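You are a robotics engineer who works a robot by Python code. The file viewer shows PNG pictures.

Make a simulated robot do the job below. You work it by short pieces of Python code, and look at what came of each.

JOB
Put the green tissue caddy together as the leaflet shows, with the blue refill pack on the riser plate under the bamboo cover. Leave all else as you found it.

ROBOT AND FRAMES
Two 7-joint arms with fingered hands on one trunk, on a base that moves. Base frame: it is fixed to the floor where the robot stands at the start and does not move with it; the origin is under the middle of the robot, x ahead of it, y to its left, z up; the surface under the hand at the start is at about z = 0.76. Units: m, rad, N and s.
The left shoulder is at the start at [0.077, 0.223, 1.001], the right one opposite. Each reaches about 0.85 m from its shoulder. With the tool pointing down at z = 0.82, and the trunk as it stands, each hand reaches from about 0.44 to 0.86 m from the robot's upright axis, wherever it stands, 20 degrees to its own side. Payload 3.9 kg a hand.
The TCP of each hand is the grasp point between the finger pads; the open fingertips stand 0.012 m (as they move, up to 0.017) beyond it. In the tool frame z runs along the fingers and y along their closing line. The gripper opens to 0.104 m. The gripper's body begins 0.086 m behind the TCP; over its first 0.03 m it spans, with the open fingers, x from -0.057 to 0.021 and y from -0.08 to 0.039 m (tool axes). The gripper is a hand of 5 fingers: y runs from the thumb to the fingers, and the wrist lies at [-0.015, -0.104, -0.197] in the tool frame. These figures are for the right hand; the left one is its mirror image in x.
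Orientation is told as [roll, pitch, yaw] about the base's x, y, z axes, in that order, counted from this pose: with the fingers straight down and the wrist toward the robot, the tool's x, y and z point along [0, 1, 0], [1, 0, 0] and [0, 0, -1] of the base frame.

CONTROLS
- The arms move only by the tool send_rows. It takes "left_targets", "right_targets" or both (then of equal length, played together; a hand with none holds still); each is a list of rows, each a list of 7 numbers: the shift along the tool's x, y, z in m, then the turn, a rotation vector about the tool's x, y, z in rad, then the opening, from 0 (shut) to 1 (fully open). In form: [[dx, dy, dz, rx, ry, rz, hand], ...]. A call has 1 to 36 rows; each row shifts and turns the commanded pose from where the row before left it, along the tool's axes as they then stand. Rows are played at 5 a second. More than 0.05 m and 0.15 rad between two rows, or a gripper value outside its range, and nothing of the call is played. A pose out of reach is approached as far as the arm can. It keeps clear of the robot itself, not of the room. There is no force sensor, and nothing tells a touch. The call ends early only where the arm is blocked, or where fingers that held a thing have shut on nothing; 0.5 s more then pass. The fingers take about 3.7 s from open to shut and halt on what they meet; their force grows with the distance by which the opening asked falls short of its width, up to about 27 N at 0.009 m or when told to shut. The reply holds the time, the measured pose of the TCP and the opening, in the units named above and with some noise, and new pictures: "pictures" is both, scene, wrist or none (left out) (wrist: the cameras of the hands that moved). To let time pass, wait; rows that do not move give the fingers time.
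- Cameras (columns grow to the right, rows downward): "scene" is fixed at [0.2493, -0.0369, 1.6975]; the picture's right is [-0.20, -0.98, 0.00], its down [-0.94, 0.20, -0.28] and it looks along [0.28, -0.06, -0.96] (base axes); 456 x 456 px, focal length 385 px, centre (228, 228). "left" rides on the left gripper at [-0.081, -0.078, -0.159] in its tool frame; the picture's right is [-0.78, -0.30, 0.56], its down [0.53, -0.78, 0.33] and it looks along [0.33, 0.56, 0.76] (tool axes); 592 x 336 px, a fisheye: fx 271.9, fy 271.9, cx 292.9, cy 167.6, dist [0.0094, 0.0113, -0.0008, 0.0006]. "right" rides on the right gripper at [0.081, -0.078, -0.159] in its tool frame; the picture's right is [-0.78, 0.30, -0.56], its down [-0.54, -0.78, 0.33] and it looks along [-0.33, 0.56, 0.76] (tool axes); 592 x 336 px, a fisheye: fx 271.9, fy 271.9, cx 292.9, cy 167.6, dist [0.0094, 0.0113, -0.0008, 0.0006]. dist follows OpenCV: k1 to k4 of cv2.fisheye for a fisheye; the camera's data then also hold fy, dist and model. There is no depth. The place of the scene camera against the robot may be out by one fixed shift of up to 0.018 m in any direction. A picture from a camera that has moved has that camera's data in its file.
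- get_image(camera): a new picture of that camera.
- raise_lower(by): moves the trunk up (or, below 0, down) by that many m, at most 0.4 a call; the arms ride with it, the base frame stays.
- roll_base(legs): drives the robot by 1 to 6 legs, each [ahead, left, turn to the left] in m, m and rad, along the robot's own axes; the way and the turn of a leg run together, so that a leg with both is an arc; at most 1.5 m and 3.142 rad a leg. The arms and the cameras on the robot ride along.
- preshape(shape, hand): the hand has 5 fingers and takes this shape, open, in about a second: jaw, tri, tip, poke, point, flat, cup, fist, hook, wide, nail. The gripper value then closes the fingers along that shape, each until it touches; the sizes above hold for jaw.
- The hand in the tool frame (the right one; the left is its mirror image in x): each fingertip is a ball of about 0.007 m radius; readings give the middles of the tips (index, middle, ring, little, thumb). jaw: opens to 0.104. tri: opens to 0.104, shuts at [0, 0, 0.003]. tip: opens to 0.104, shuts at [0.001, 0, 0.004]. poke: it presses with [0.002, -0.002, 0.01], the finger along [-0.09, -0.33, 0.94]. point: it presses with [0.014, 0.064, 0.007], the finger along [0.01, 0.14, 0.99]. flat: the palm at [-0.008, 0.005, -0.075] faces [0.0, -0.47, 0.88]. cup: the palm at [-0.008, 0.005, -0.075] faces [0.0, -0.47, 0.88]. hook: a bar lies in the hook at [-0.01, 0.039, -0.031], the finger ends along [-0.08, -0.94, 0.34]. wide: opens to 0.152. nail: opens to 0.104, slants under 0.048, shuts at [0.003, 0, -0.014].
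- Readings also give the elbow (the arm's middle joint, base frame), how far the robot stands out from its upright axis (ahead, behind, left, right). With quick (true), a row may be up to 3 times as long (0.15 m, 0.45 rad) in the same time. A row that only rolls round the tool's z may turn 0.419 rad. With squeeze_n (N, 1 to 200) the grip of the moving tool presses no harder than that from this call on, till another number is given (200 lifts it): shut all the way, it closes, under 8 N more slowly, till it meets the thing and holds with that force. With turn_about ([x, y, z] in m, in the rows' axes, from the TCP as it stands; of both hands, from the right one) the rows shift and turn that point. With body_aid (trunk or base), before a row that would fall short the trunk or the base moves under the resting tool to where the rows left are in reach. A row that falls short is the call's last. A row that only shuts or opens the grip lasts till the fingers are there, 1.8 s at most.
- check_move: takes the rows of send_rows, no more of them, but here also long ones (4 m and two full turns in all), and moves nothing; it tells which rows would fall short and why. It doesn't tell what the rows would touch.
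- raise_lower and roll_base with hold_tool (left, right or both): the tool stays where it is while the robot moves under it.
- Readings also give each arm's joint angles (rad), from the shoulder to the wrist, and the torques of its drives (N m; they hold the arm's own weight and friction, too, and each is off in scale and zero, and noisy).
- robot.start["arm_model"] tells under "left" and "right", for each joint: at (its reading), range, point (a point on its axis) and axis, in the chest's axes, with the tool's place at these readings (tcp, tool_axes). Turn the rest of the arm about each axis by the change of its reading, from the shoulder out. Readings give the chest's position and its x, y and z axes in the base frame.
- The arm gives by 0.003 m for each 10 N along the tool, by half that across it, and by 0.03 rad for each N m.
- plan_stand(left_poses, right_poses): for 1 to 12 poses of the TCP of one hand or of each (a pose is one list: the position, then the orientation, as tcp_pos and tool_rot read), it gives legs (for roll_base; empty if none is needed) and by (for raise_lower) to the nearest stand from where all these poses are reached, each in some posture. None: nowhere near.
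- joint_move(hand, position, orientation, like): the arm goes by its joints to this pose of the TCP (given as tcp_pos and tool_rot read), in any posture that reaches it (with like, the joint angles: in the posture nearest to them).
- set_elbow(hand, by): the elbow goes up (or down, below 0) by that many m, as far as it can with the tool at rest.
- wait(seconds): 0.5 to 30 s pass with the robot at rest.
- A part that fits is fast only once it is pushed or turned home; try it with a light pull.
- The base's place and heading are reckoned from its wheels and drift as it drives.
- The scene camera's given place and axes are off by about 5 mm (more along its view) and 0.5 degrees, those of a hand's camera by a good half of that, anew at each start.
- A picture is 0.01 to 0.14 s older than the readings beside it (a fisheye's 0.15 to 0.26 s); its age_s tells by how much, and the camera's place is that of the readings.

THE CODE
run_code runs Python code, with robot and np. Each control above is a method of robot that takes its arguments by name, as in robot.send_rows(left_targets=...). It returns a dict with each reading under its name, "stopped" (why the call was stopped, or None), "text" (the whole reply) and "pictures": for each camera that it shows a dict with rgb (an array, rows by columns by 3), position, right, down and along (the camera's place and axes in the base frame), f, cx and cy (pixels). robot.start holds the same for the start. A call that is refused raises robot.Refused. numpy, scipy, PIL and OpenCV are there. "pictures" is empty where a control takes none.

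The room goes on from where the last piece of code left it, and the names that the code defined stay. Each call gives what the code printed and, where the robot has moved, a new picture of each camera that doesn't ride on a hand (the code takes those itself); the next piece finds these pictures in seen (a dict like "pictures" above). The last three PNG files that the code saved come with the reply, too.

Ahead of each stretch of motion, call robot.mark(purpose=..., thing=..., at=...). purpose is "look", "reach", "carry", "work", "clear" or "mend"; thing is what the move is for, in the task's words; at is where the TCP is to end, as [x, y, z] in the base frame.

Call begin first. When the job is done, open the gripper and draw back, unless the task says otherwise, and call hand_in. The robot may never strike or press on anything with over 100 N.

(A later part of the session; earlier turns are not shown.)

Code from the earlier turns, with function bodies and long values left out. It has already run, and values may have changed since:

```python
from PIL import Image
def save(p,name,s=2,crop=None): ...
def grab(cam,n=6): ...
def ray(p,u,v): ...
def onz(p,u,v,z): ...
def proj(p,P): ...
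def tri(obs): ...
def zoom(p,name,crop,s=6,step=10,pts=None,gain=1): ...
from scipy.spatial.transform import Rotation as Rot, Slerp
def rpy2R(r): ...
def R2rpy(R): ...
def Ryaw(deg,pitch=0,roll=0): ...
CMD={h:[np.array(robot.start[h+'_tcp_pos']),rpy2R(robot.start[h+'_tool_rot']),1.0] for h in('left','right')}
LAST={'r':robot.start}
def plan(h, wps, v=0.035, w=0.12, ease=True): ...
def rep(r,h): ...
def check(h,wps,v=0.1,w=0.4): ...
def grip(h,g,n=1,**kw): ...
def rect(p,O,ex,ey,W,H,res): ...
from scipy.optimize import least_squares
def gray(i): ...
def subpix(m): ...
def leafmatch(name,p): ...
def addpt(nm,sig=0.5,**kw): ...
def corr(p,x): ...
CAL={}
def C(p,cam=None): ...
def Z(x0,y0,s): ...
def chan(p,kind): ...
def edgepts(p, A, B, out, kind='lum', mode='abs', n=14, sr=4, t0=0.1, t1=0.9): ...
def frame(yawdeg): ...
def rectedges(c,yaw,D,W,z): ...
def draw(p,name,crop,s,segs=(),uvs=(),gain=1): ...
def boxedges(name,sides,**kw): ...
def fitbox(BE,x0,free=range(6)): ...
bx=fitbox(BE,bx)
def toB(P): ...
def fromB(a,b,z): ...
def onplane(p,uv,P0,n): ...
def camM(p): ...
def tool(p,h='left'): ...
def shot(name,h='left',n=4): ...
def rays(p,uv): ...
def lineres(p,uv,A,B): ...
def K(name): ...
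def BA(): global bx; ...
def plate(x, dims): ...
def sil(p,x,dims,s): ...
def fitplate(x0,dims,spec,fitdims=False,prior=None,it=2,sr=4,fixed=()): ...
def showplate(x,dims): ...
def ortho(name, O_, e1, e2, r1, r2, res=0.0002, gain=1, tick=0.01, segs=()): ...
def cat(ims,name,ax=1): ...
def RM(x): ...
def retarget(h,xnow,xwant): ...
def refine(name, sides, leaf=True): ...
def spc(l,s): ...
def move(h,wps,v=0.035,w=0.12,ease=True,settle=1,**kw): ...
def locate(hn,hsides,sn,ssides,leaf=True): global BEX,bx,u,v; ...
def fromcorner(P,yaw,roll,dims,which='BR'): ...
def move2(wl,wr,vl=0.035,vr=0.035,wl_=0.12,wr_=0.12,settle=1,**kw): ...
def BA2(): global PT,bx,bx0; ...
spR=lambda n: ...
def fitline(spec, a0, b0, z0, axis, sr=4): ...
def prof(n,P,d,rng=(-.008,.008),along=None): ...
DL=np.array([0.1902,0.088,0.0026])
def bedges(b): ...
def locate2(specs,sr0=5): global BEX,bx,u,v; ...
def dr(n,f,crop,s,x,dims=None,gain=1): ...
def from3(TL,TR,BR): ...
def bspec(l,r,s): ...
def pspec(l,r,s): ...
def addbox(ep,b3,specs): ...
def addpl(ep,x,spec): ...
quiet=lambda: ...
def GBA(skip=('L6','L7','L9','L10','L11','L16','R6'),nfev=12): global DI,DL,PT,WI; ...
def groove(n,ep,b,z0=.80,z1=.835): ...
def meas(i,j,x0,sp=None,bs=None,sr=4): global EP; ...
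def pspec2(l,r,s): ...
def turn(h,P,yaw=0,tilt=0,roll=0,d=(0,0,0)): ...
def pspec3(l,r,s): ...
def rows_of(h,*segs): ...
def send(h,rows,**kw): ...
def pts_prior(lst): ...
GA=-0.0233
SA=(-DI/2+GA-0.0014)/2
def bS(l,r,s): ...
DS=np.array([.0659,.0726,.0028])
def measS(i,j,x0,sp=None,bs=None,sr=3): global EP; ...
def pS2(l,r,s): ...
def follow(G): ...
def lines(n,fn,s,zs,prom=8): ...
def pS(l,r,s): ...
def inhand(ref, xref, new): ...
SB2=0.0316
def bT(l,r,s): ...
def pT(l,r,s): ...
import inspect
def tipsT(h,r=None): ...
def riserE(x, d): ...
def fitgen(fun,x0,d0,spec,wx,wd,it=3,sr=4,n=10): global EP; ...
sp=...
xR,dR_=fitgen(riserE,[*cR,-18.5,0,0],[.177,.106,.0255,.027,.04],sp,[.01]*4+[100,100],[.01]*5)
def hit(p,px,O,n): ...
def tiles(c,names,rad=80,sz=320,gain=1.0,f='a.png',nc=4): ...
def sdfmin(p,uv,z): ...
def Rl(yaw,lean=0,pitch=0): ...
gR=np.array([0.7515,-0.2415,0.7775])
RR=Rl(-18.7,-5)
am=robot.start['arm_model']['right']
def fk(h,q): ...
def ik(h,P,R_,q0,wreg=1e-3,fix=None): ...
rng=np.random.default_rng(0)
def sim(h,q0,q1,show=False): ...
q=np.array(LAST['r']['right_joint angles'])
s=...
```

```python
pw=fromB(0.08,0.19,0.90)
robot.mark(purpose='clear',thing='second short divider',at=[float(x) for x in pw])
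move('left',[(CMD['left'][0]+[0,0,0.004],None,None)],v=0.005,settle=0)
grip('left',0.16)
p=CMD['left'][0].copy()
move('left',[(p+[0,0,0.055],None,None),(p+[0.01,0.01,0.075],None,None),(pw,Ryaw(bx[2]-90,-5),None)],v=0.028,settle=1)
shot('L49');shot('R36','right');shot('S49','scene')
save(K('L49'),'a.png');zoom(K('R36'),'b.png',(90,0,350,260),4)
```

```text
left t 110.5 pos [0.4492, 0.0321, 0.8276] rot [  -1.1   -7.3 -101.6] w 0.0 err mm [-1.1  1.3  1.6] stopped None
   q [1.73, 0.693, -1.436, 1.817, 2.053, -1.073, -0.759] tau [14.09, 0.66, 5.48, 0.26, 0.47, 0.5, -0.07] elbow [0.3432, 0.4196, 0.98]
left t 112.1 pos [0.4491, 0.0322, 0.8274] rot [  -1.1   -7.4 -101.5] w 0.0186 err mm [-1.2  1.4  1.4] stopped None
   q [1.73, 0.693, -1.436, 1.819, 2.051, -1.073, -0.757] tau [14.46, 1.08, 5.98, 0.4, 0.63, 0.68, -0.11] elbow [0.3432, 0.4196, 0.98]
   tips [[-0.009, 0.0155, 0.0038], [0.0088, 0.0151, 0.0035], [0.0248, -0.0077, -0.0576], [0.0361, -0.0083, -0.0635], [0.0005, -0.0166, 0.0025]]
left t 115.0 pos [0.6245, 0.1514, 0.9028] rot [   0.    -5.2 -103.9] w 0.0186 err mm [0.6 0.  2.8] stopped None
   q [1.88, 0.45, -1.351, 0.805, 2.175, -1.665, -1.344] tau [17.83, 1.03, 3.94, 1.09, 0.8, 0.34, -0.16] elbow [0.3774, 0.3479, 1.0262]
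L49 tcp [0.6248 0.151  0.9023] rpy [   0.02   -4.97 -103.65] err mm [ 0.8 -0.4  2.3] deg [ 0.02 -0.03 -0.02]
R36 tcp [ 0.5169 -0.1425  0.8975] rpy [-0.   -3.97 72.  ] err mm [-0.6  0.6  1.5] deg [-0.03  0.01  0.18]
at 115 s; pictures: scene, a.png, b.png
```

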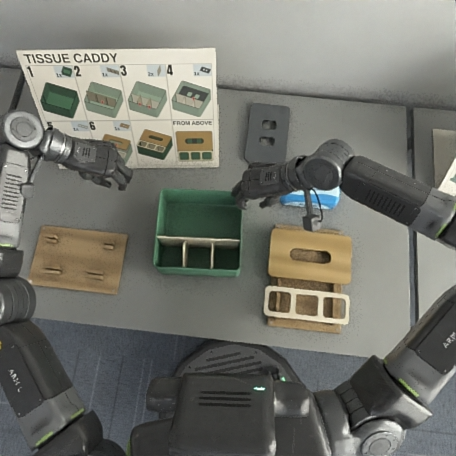

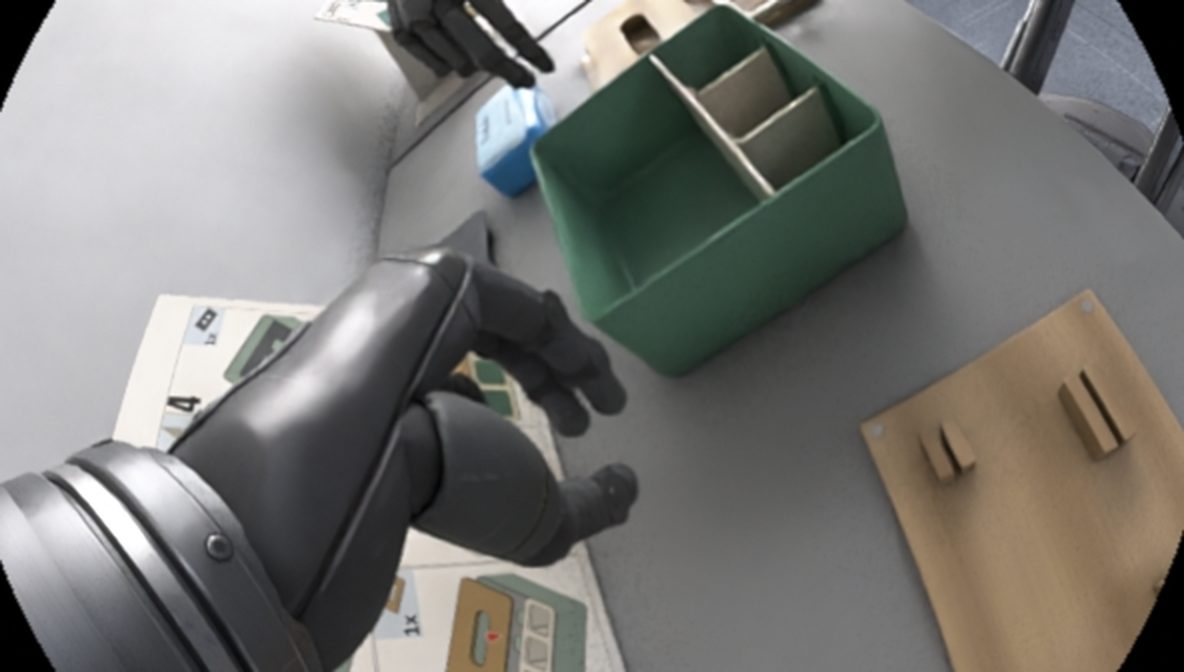

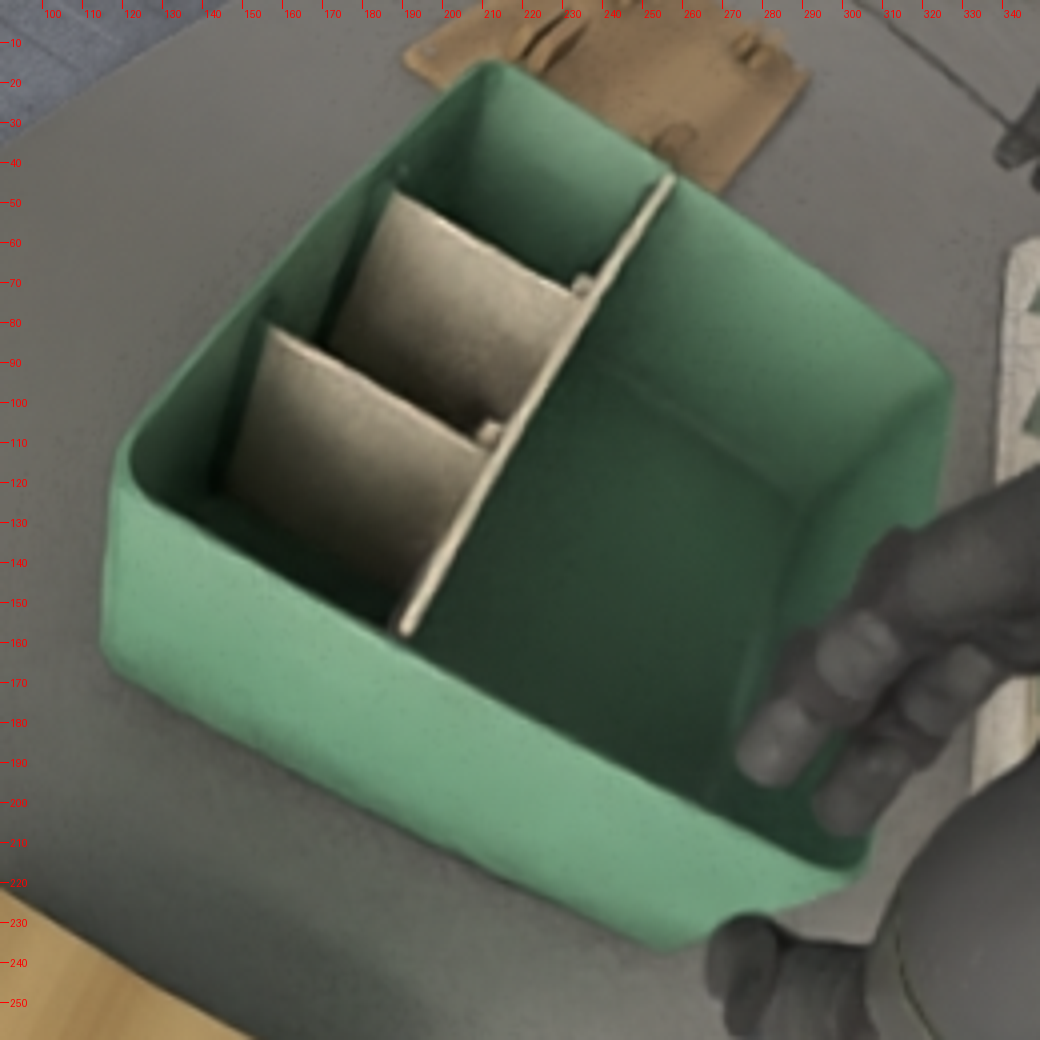

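```python
locate2({'L49':[('ileft',.1,.9),('far',.15,.85),('right',.15,.9),('inear',.3,.9)],'R36':[('iright',.12,.55),('iright',.68,.9),('inear',.08,.9),('left',.1,.92)],'S49':[('far',.1,.8),('right',.35,.9),('inear',.1,.9),('left',.1,.93)]},sr0=4)
x,_,EP=fitplate([*fromB(SA,SB2,0.841),bx[2]-90,0,0],DS,[('R36','top',.15,.8,'red','fall'),('L49','top',.15,.8,'red','fall'),('S49','topm',.15,.8,'red','ridge')],prior=lambda z:[(toB(z[:3])[0]-SA)*1e4,z[4]*10]);showplate(x,DS)
x,_,EP=fitplate([*fromB(SA,-0.032,0.841),bx[2]-90,0,0],DS,[('R36','topm',.15,.8,'red','ridge'),('L49','top',.15,.8,'red','fall'),('S49','topm',.15,.8,'red','ridge')],prior=lambda z:[(toB(z[:3])[0]-SA)*1e4,z[4]*10]);showplate(x,DS)
x,_,EP=fitplate([*fromB(GA,0,0.855),bx[2],0,0],DL,[('R36','topm',.1,.9,'red','ridge'),('L49','topm',.1,.9,'red','ridge'),('S49','top',.15,.8,'red','fall')],prior=lambda z:[(toB(z[:3])[1])*1e4,z[4]*10]);showplate(x,DL)
robot.mark(purpose='reach',thing='riser plate',at=[float(x) for x in gR])
P=np.array([0.56,-0.35,0.92]);R_=Ryaw(10)
try:
    r=robot.joint_move(hand='right',position=P.tolist(),orientation=[0,0,float(np.radians(10))],like=[1.89,1.21,-1.3,1.77,1.42,-1.3,0.39])
    LAST['r']=r;CMD['right'][0]=P;CMD['right'][1]=R_;rep(r,'right')
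    shot('R37','right');save(K('R37'),'a.png')
    check('right',[(gR+[0,0,0.05],RR,0.33),(gR,None,None),(gR+[-.01,0,0.11],None,None),(fromB(0.035,0,0.885),Rl(bx[2]+90,-5),None),(fromB(0.035,0,0.778),None,None)])
except robot.Refused as e: print(e)
```

```text
L49 8
R36 44
box [  0.4998  -0.0145 -13.9347] [('L49', [1.1, 1.3, -1.1, 4.3, -3.0, 0.5]), ('R36', [-0.0, 0.6, -0.1, -0.3, 0.3, -1.6])] [('L49', 'ileft', 10, 0.2), ('L49', 'far', 10, -0.15), ('L49', 'right', 10, 0.4), ('L49', 'inear', 10, -0.12), ('R36', 'iright', 10, -0.12), ('R36', 'iright', 10, 0.11), ('R36', 'inear', 10, 0.05), ('R36', 'left', 10, 0.07), ('S49', 'far', 10, 0.05), ('S49', 'right', 10, -0.55), ('S49', 'inear', 10, -0.14), ('S49', 'left', 10, -0.5)]
pose [   0.451     0.031     0.8422 -101.8798   -0.0008    0.2607] dims [0.0659 0.0726 0.0028] sd [0.0001 0.0002 0.0002 0.7615 0.1    0.7438 0.     0.     0.    ]
[('R36', 'top', 10, 0.04), ('L49', 'top', 10, 0.07), ('S49', 'topm', 10, -0.2)]
TR [-0.0913  0.0312  0.8421] TL [-0.0254  0.0336  0.8424] BR [-0.0909  0.0312  0.7695] BL [-0.0251  0.0336  0.7698]
pose [   0.4356   -0.0313    0.8426 -102.8911   -0.0003    0.4146] dims [0.0659 0.0726 0.0028] sd [0.0001 0.0002 0.0002 0.7398 0.1    0.8254 0.     0.     0.    ]
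[('R36', 'topm', 10, 0.08), ('L49', 'top', 10, 0.03), ('S49', 'topm', 10, -0.14)]
TR [-0.0913 -0.0324  0.8424] TL [-0.0254 -0.0312  0.8428] BR [-0.0908 -0.0324  0.7698] BL [-0.0249 -0.0312  0.7702]
pose [  0.4772  -0.0089   0.8539 -14.0889  -0.0001  -0.4941] dims [0.1879 0.0877 0.0031] sd [0.0001 0.0001 0.0011 0.1499 0.1    1.4382 0.     0.     0.    ]
[('R36', 'topm', 10, -0.12), ('L49', 'topm', 10, 0.09), ('S49', 'top', 10, 0.09)]
TR [-0.0236 -0.0939  0.8547] TL [-0.0231  0.0939  0.8531] BR [-0.0236 -0.0947  0.767 ] BL [-0.0231  0.0932  0.7654]
right t 120.2 pos [0.559, -0.3501, 0.9199] rot [0.  0.1 9.9] w 0.0229 err mm [-1.  -0.1 -0.1] stopped None
   q [1.82, 1.206, -1.21, 1.78, 1.401, -1.339, 0.4] tau [11.93, -0.82, 7.22, -0.39, -0.4, 0.69, -0.05] elbow [0.2114, -0.5231, 1.0113]
R37 tcp [ 0.5591 -0.351   0.9198] rpy [-0.03  0.23  9.8 ] err mm [-0.9 -1.  -0.2] deg [-0.07  0.22 -0.2 ]
every row is in reach
right fingertips at the last pose, as now bent (base frame): [[0.53, -0.003, 0.773], [0.547, -0.008, 0.775], [0.552, -0.035, 0.835], [0.561, -0.038, 0.843], [0.529, -0.042, 0.775]]
at 120 s; pictures: scene, a.png
```

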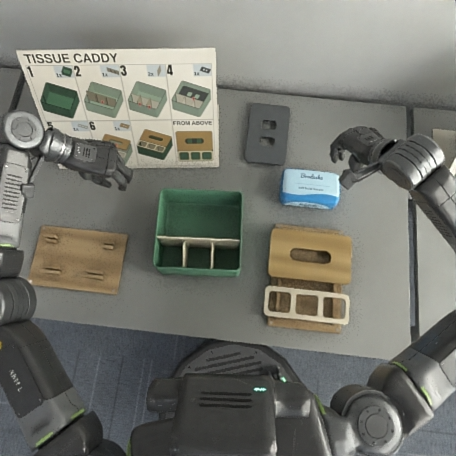

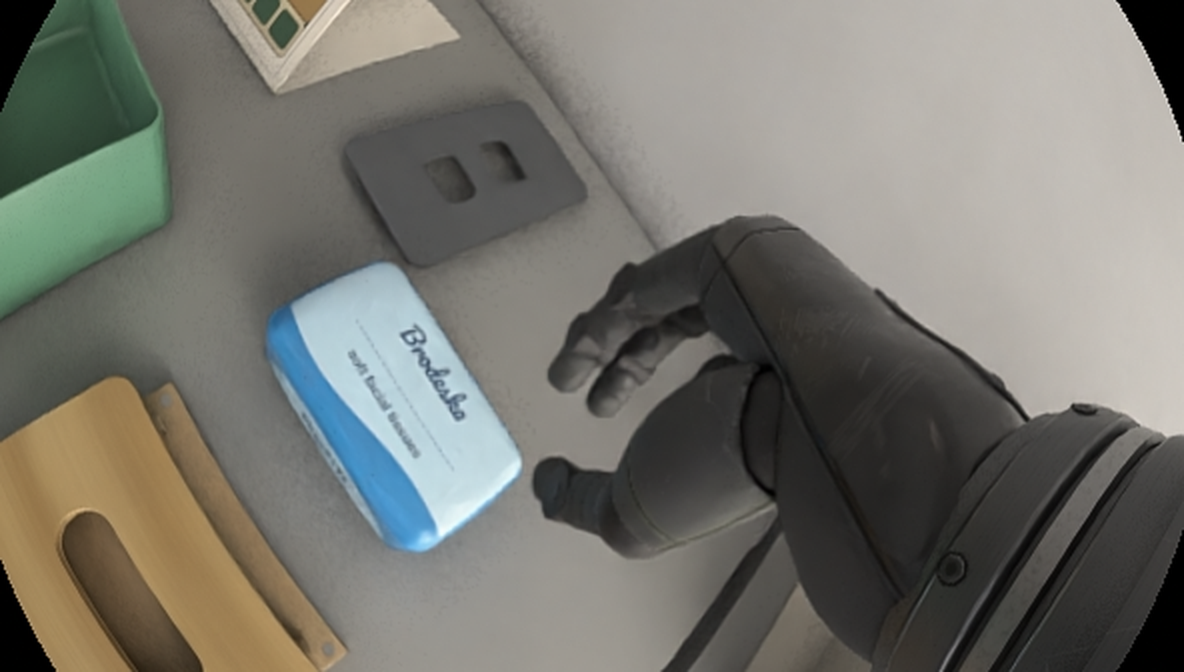

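```python
shot('S50','scene')
sp2=sp+[('R37','far',.15,.85,'lum','rise'),('R37','right',.1,.9,'lum','rise'),('R37','f_far',.2,.8,'lum','rise'),('R37','n_far',.2,.8,'lum','rise'),('R37','f_right',.25,.75,'lum','rise'),('R37','n_right',.25,.75,'lum','rise')]
xR,dR_=fitgen(riserE,xR,dR_,sp2,[.01]*4+[100,100],[.01]*5)
robot.mark(purpose='reach',thing='riser plate',at=[float(x) for x in gR])
move('right',[(gR+[-0.025,-0.012,0.06],Rl(-15,-4.5),0.33),(gR+[0,0,0.028],RR,0.33)],v=0.03,settle=2)
shot('R38','right');shot('S51','scene');shot('L50');print(LAST['r']['right_fingertips'])
draw(K('R38'),'a.png',(150,100,450,336),4,list(riserE(xR,dR_).values()),gain=1.5)
```

```text
pose [  0.754   -0.2426   0.7754 -18.6069   0.0002   0.    ] dims [0.1796 0.1096 0.0256 0.0249 0.0398] sd [0.0003 0.0001 0.0002 0.1384 0.005  0.005  0.0007 0.0004 0.0002 0.0003 0.0002]
[('S0', 'far', 10, 0.71), ('S0', 'right', 10, 0.33), ('S0', 'f_far', 10, 0.33), ('S0', 'n_far', 10, 0.29), ('S0', 'f_right', 10, 0.19), ('S0', 'n_right', 10, 0.1), ('L5', 'far', 9, 0.37), ('L5', 'right', 9, 0.48), ('L5', 'f_far', 10, 0.39), ('L5', 'n_far', 10, 0.1), ('L5', 'f_right', 10, -0.1), ('L5', 'n_right', 10, 0.2), ('L6', 'far', 10, -0.4), ('L6', 'right', 10, 0.04), ('L6', 'f_far', 10, -0.38), ('L6', 'n_far', 10, -0.76), ('L6', 'f_right', 10, -0.29), ('L6', 'n_right', 10, -0.29), ('L5', 'f_near', 10, 0.24), ('L5', 'n_near', 10, -0.05), ('L5', 'f_left', 10, 0.3), ('L5', 'n_left', 10, 0.0), ('L6', 'f_near', 10, 0.67), ('L6', 'n_near', 8, 0.57), ('L6', 'f_left', 10, -0.19), ('L6', 'n_left', 10, 0.0), ('L0', 'f_near', 10, -0.23), ('L0', 'n_near', 10, -0.82), ('L0', 'f_left', 10, 0.1), ('L0', 'n_left', 10, 0.0), ('R35', 'far', 10, 1.12), ('R35', 'n_far', 10, 0.81), ('R35', 'f_far', 10, 1.23), ('R35', 'n_left', 10, -0.43), ('R35',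 'f_left', 10, -0.19), ('R0', 'right', 8, -0.99), ('R0', 'n_far', 5, -0.08), ('S0', 'left', 10, 0.28), ('S0', 'near', 10, -0.4), ('R37', 'far', 10, -0.7), ('R37', 'right', 9, -0.81), ('R37', 'f_far', 10, -1.12), ('R37', 'n_far', 10, -1.74), ('R37', 'f_right', 10, 0.35), ('R37', 'n_right', 10, -0.04)]
right t 122.9 pos [0.7519, -0.2411, 0.8051] rot [ -4.8  -0.1 -18.4] w 0.0332 err mm [ 0.4  0.4 -0.4] stopped None
   q [1.749, 0.447, -1.422, 1.002, 0.906, -1.288, 0.904] tau [19.72, -1.16, 5.16, 0.54, -0.7, 0.56, -0.12] elbow [0.3824, -0.3451, 0.9845]
R38 tcp [ 0.751  -0.241   0.8041] rpy [ -4.78   0.09 -18.57] err mm [-0.5  0.5 -1.4] deg [0.23 0.01 0.13]
L50 tcp [0.6246 0.153  0.9027] rpy [  -0.02   -5.03 -103.61] err mm [0.6 1.6 2.7] deg [-0.02  0.03  0.02]
[[0.0091, 0.0235, 0.0041], [-0.0084, 0.0241, 0.0048], [-0.0263, -0.0074, -0.0549], [-0.0362, -0.0083, -0.0627], [-0.0001, -0.0246, 0.0031]]
at 123 s; pictures: scene, a.png
```

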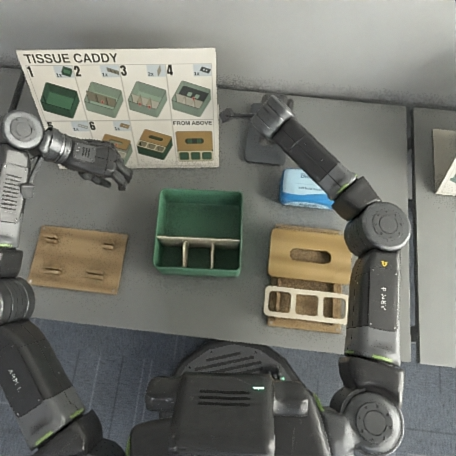

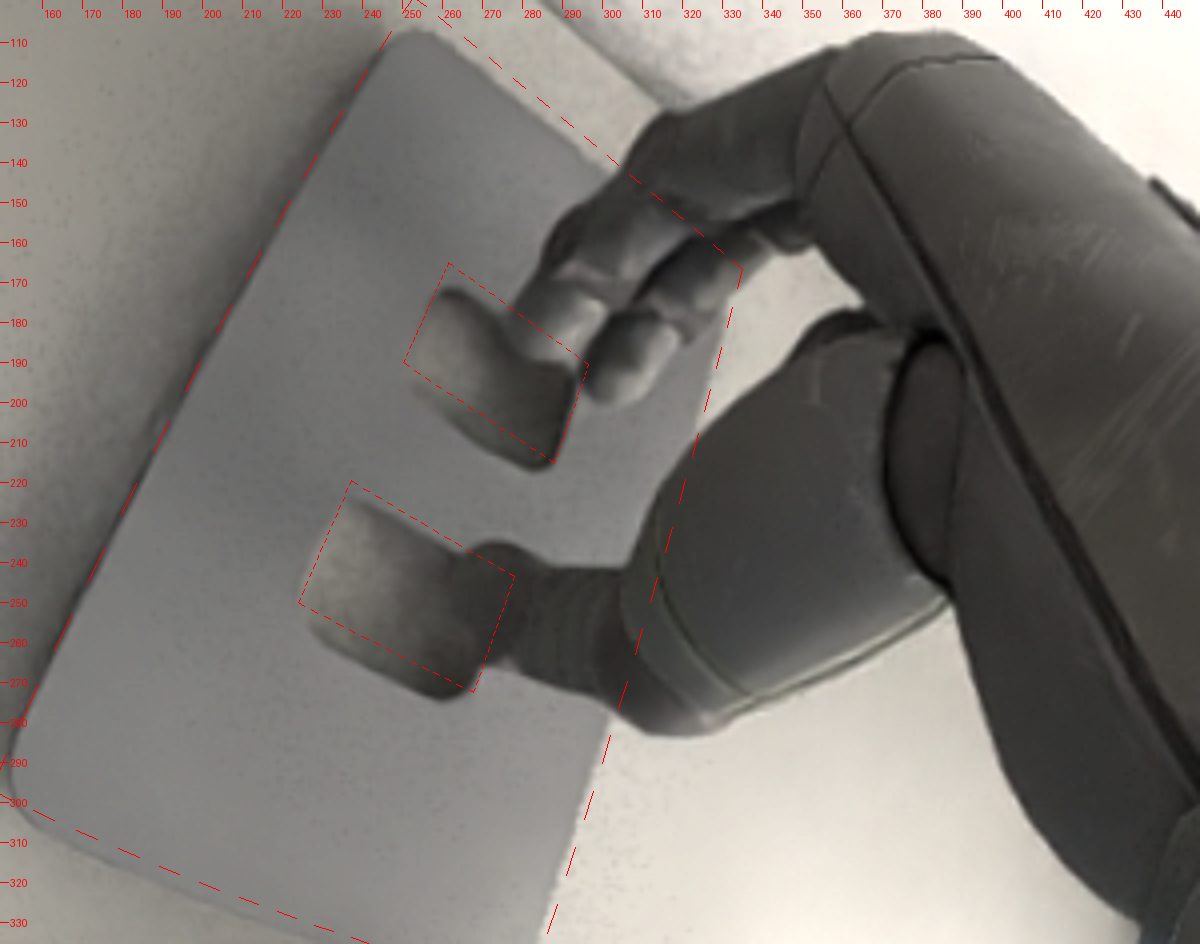

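```python
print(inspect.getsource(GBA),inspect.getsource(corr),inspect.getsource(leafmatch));print(CAL)
c=np.array([0.7505,-0.241,0.778]);eu,ev=frame(-18.7)
ims=[ortho(n,c,-ev,eu,(-.07,.07),(-.11,.11),res=0.0004,gain=1.6,tick=0.02) for n in ['S0','L0','L5','L6','R0','R35','R37','R38']]
Image.fromarray(np.vstack([np.hstack(ims[:4]),np.hstack(ims[4:])])).save('a.png')
t,Rt=tool(R38,'right');zoom(K('R38'),'b.png',(230,140,350,290),6,pts=[t+Rt@np.array(x) for x in LAST['r']['right_fingertips']],gain=1.6);save(K('R38'),'c.png')
```

```text
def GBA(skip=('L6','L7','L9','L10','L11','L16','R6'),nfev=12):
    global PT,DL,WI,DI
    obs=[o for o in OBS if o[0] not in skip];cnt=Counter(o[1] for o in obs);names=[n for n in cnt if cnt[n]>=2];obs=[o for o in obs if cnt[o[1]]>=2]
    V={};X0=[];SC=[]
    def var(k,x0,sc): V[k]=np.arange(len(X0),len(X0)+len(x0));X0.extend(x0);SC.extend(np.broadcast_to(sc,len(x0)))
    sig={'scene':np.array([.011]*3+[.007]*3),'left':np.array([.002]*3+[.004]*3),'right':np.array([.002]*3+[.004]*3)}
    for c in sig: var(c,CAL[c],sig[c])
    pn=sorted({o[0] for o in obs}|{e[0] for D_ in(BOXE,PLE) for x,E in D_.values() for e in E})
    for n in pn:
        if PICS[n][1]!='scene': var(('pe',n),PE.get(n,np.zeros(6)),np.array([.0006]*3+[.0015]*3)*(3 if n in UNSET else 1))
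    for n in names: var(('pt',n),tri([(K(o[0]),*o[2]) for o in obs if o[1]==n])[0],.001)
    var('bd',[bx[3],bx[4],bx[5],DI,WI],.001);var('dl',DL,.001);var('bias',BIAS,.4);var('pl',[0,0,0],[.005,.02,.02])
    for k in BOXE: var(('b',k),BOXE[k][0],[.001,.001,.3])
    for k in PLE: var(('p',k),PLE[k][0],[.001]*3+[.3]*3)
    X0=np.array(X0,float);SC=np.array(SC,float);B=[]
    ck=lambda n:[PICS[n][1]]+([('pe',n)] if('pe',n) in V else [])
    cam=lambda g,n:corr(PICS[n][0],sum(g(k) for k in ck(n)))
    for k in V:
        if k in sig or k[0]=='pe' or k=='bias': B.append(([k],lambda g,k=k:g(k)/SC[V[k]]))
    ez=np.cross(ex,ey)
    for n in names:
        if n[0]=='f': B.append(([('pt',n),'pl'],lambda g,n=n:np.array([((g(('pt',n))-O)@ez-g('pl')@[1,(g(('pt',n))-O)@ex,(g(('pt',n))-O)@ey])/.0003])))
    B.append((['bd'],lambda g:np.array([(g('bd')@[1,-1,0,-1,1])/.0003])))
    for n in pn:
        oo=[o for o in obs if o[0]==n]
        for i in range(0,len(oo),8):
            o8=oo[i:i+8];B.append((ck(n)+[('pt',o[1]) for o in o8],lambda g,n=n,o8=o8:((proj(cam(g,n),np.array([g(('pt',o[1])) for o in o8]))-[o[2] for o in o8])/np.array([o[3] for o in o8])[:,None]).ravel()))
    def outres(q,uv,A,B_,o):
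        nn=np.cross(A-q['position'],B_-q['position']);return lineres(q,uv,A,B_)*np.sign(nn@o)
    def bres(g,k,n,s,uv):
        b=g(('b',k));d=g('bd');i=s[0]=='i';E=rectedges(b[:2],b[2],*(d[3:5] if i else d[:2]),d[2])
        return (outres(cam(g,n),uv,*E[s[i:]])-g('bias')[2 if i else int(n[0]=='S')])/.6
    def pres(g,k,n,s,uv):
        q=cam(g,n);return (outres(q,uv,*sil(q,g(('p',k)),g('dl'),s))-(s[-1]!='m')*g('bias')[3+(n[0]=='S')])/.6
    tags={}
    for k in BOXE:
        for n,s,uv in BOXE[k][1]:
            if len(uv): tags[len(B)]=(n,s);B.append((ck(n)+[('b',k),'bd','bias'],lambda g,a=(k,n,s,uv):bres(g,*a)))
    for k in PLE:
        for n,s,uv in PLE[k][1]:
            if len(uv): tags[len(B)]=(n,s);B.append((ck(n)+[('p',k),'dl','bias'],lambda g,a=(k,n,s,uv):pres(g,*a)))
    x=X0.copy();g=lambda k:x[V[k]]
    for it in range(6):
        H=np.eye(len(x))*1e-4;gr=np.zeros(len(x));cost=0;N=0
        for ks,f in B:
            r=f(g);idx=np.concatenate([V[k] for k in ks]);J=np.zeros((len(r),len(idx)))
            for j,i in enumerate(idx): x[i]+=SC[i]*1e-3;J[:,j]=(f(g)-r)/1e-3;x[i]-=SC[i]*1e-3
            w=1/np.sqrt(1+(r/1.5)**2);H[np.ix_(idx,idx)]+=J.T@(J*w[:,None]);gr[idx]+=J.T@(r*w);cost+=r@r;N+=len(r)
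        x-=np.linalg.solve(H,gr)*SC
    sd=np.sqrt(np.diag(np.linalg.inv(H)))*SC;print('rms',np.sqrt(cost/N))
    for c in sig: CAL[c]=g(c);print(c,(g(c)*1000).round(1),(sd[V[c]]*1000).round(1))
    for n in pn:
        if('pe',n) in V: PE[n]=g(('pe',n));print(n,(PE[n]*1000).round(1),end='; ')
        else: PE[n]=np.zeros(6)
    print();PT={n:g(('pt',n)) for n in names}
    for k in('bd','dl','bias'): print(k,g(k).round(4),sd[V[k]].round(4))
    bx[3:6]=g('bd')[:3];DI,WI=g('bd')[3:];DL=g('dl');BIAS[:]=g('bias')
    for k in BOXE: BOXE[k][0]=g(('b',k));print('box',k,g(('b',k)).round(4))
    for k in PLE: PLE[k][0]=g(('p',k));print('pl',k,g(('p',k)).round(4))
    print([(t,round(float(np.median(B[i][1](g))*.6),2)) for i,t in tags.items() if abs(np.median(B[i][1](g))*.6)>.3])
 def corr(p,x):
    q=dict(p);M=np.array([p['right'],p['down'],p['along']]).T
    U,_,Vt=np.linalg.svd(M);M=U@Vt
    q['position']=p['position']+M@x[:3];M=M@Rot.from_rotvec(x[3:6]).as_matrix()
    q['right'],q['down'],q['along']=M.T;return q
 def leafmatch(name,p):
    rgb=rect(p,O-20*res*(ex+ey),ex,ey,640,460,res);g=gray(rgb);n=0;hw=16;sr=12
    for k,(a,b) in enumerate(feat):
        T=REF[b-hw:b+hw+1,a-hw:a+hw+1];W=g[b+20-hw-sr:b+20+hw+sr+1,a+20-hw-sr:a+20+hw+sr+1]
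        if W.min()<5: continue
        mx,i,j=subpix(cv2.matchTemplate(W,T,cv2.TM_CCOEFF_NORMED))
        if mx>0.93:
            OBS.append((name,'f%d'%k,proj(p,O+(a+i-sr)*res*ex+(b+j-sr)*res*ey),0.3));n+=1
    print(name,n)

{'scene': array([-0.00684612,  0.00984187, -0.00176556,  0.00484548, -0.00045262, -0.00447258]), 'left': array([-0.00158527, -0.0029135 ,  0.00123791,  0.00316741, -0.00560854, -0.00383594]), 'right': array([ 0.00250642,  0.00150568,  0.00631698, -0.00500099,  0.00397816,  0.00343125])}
at 123 s; pictures: a.png, b.png, c.png
```

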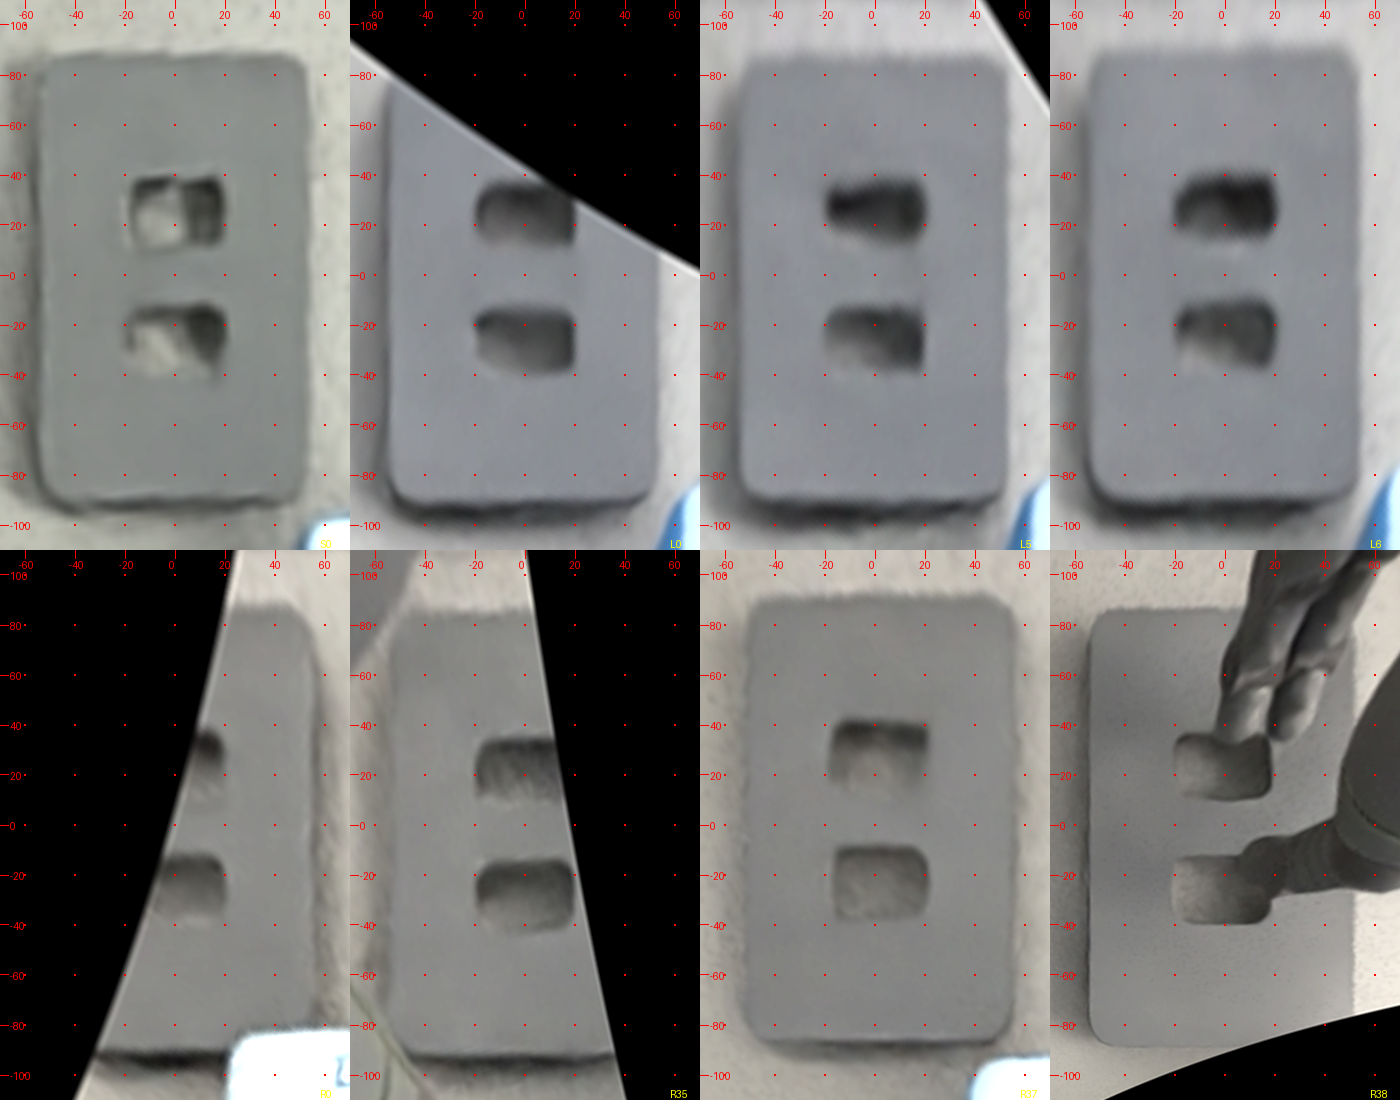

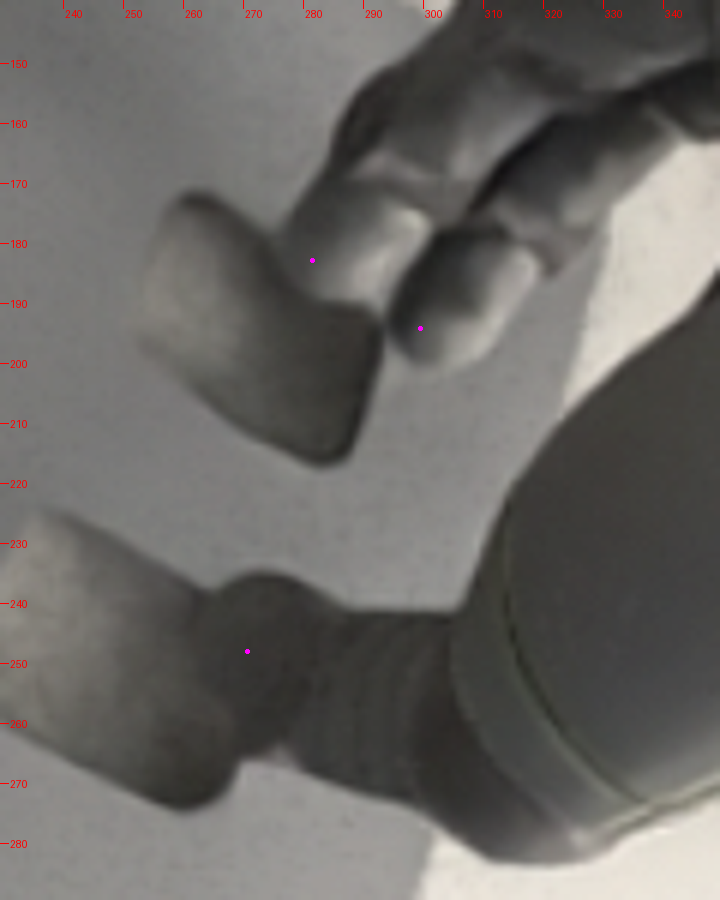

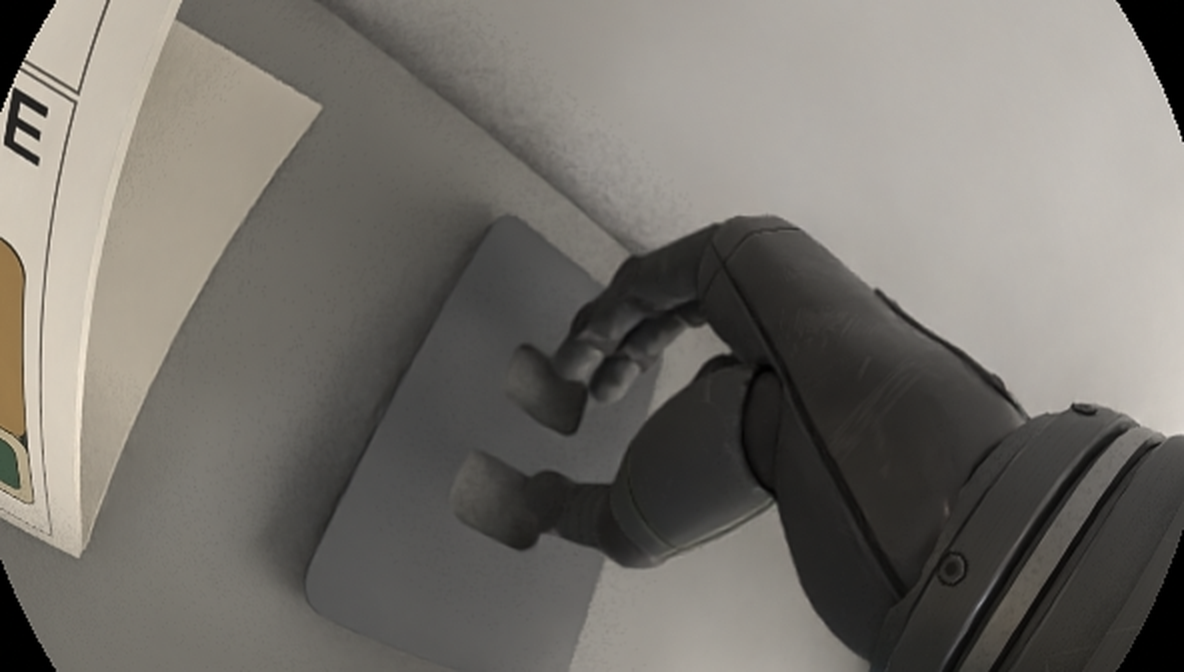

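```python
gR=np.array([0.7502,-0.2397,0.778])
move('right',[(gR+[0,0,0.015],None,None),(gR,None,None)],v=0.008,settle=1)
shot('R39','right');print(LAST['r']['right_fingertips'])
zoom(K('R39'),'a.png',(150,70,450,336),4,gain=1.5)
```

```text
right t 124.4 pos [0.75, -0.2384, 0.7781] rot [ -4.8  -0.1 -18.4] w 0.0332 err mm [-0.2  1.3  0.1] stopped None
   q [1.703, 0.445, -1.428, 1.004, 0.876, -1.253, 0.929] tau [19.76, -0.51, 5.56, 1.28, -0.7, 0.52, -0.02] elbow [0.3768, -0.3468, 0.9729]
R39 tcp [ 0.7496 -0.2418  0.7778] rpy [ -4.81   0.09 -18.54] err mm [-0.6 -2.1 -0.2] deg [0.21 0.03 0.16]
[[0.0091, 0.0235, 0.0041], [-0.0084, 0.0241, 0.0048], [-0.0263, -0.0074, -0.0549], [-0.0362, -0.0083, -0.0627], [-0.0001, -0.0246, 0.0031]]
at 124 s; pictures: scene, a.png
```

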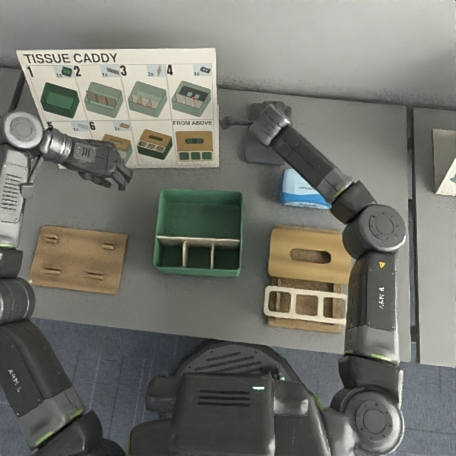

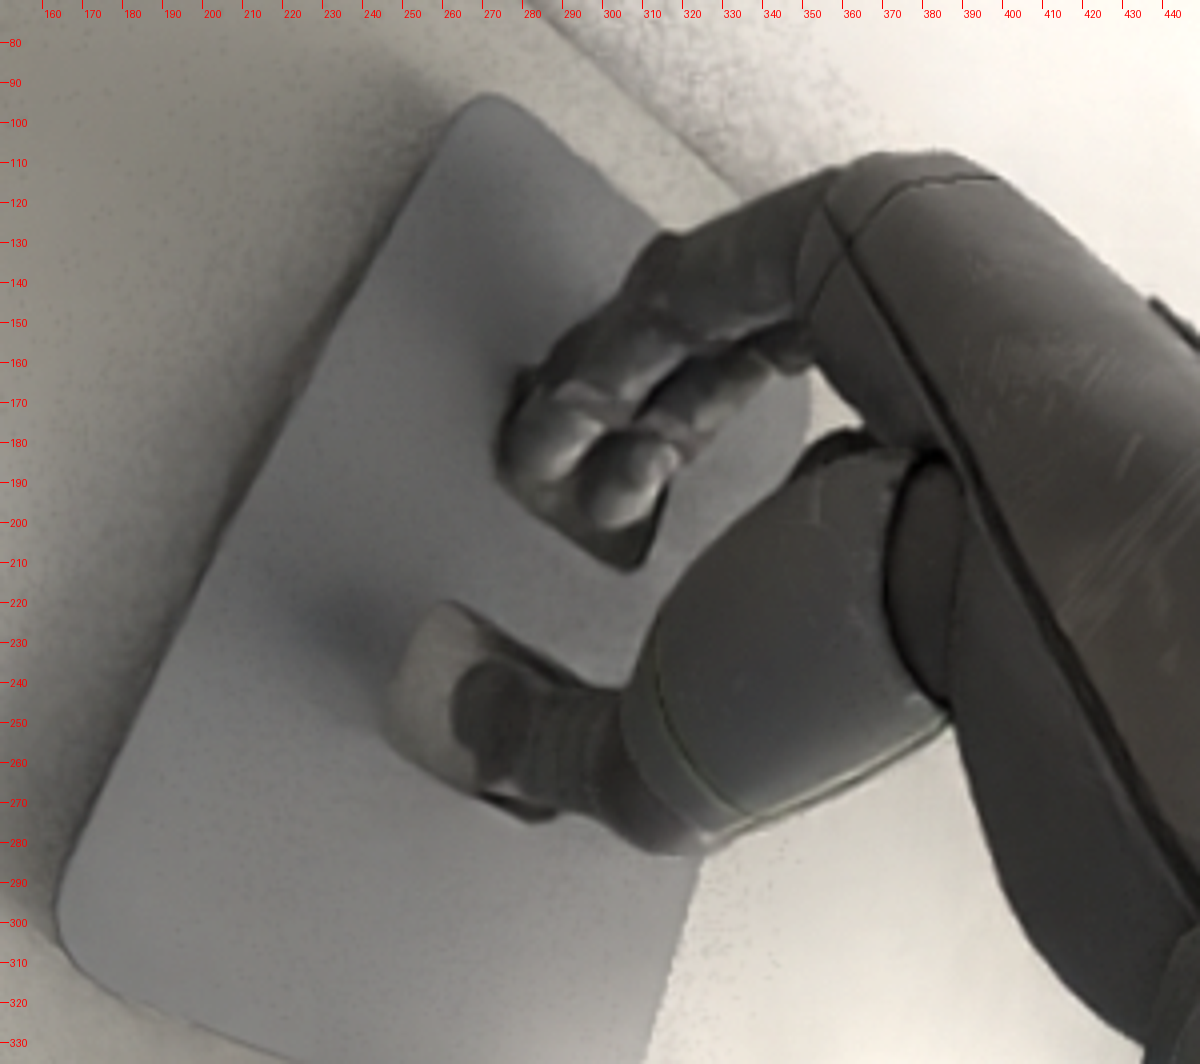

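```python
grip('right',0.0,1,squeeze_n=12)
shot('R40','right')
robot.mark(purpose='carry',thing='riser plate',at=[float(x) for x in fromB(0.035,0,0.78)])
move('right',[(gR+[-0.002,0,0.025],None,None)],v=0.01,settle=1)
shot('R41','right');shot('L51');shot('S52','scene');print(LAST['r']['right_fingertips'])
zoom(K('R40'),'a.png',(150,70,450,336),3,gain=1.5);zoom(K('R41'),'b.png',(150,70,450,336),3,gain=1.5);zoom(K('L51'),'c.png',(150,30,320,180),5,gain=1.5)
```

```text
right t 126.2 pos [0.7499, -0.2384, 0.7779] rot [ -4.8  -0.1 -18.4] w 0.0159 err mm [-0.3  1.3 -0.1] stopped None
   q [1.703, 0.445, -1.428, 1.005, 0.876, -1.253, 0.93] tau [20.23, 0.4, 5.85, 1.18, -0.7, 0.48, -0.08] elbow [0.3768, -0.3468, 0.9729]
   tips [[0.0085, 0.0128, 0.0036], [-0.0075, 0.0131, 0.0037], [-0.0244, -0.0066, -0.0609], [-0.0364, -0.0069, -0.0672], [0.0013, -0.0182, 0.0026]]
R40 tcp [ 0.7496 -0.2417  0.7776] rpy [ -4.83   0.1  -18.55] err mm [-0.6 -2.  -0.4] deg [0.2  0.04 0.15]
right t 127.4 pos [0.749, -0.2401, 0.8018] rot [ -4.8  -0.1 -18.4] w 0.0155 err mm [ 0.8 -0.4 -1.2] stopped None
   q [1.737, 0.452, -1.408, 1.023, 0.888, -1.297, 0.913] tau [20.59, 0.18, 5.96, 1.41, -0.69, 0.37, -0.09] elbow [0.3808, -0.3477, 0.9848]
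R41 tcp [ 0.7482 -0.2398  0.8027] rpy [ -4.83  -0.05 -18.61] err mm [-0.  -0.1 -0.3] deg [ 0.14 -0.1   0.09]
L51 tcp [0.6247 0.153  0.9024] rpy [  -0.05   -5.03 -103.6 ] err mm [0.8 1.7 2.4] deg [-0.02  0.05  0.02]
[[0.0085, 0.0128, 0.0036], [-0.0092, 0.0123, 0.0048], [-0.0251, -0.0043, -0.0655], [-0.0371, -0.0063, -0.071], [0.0009, -0.0183, 0.0027]]
at 127 s; pictures: scene, a.png, b.png, c.png
```

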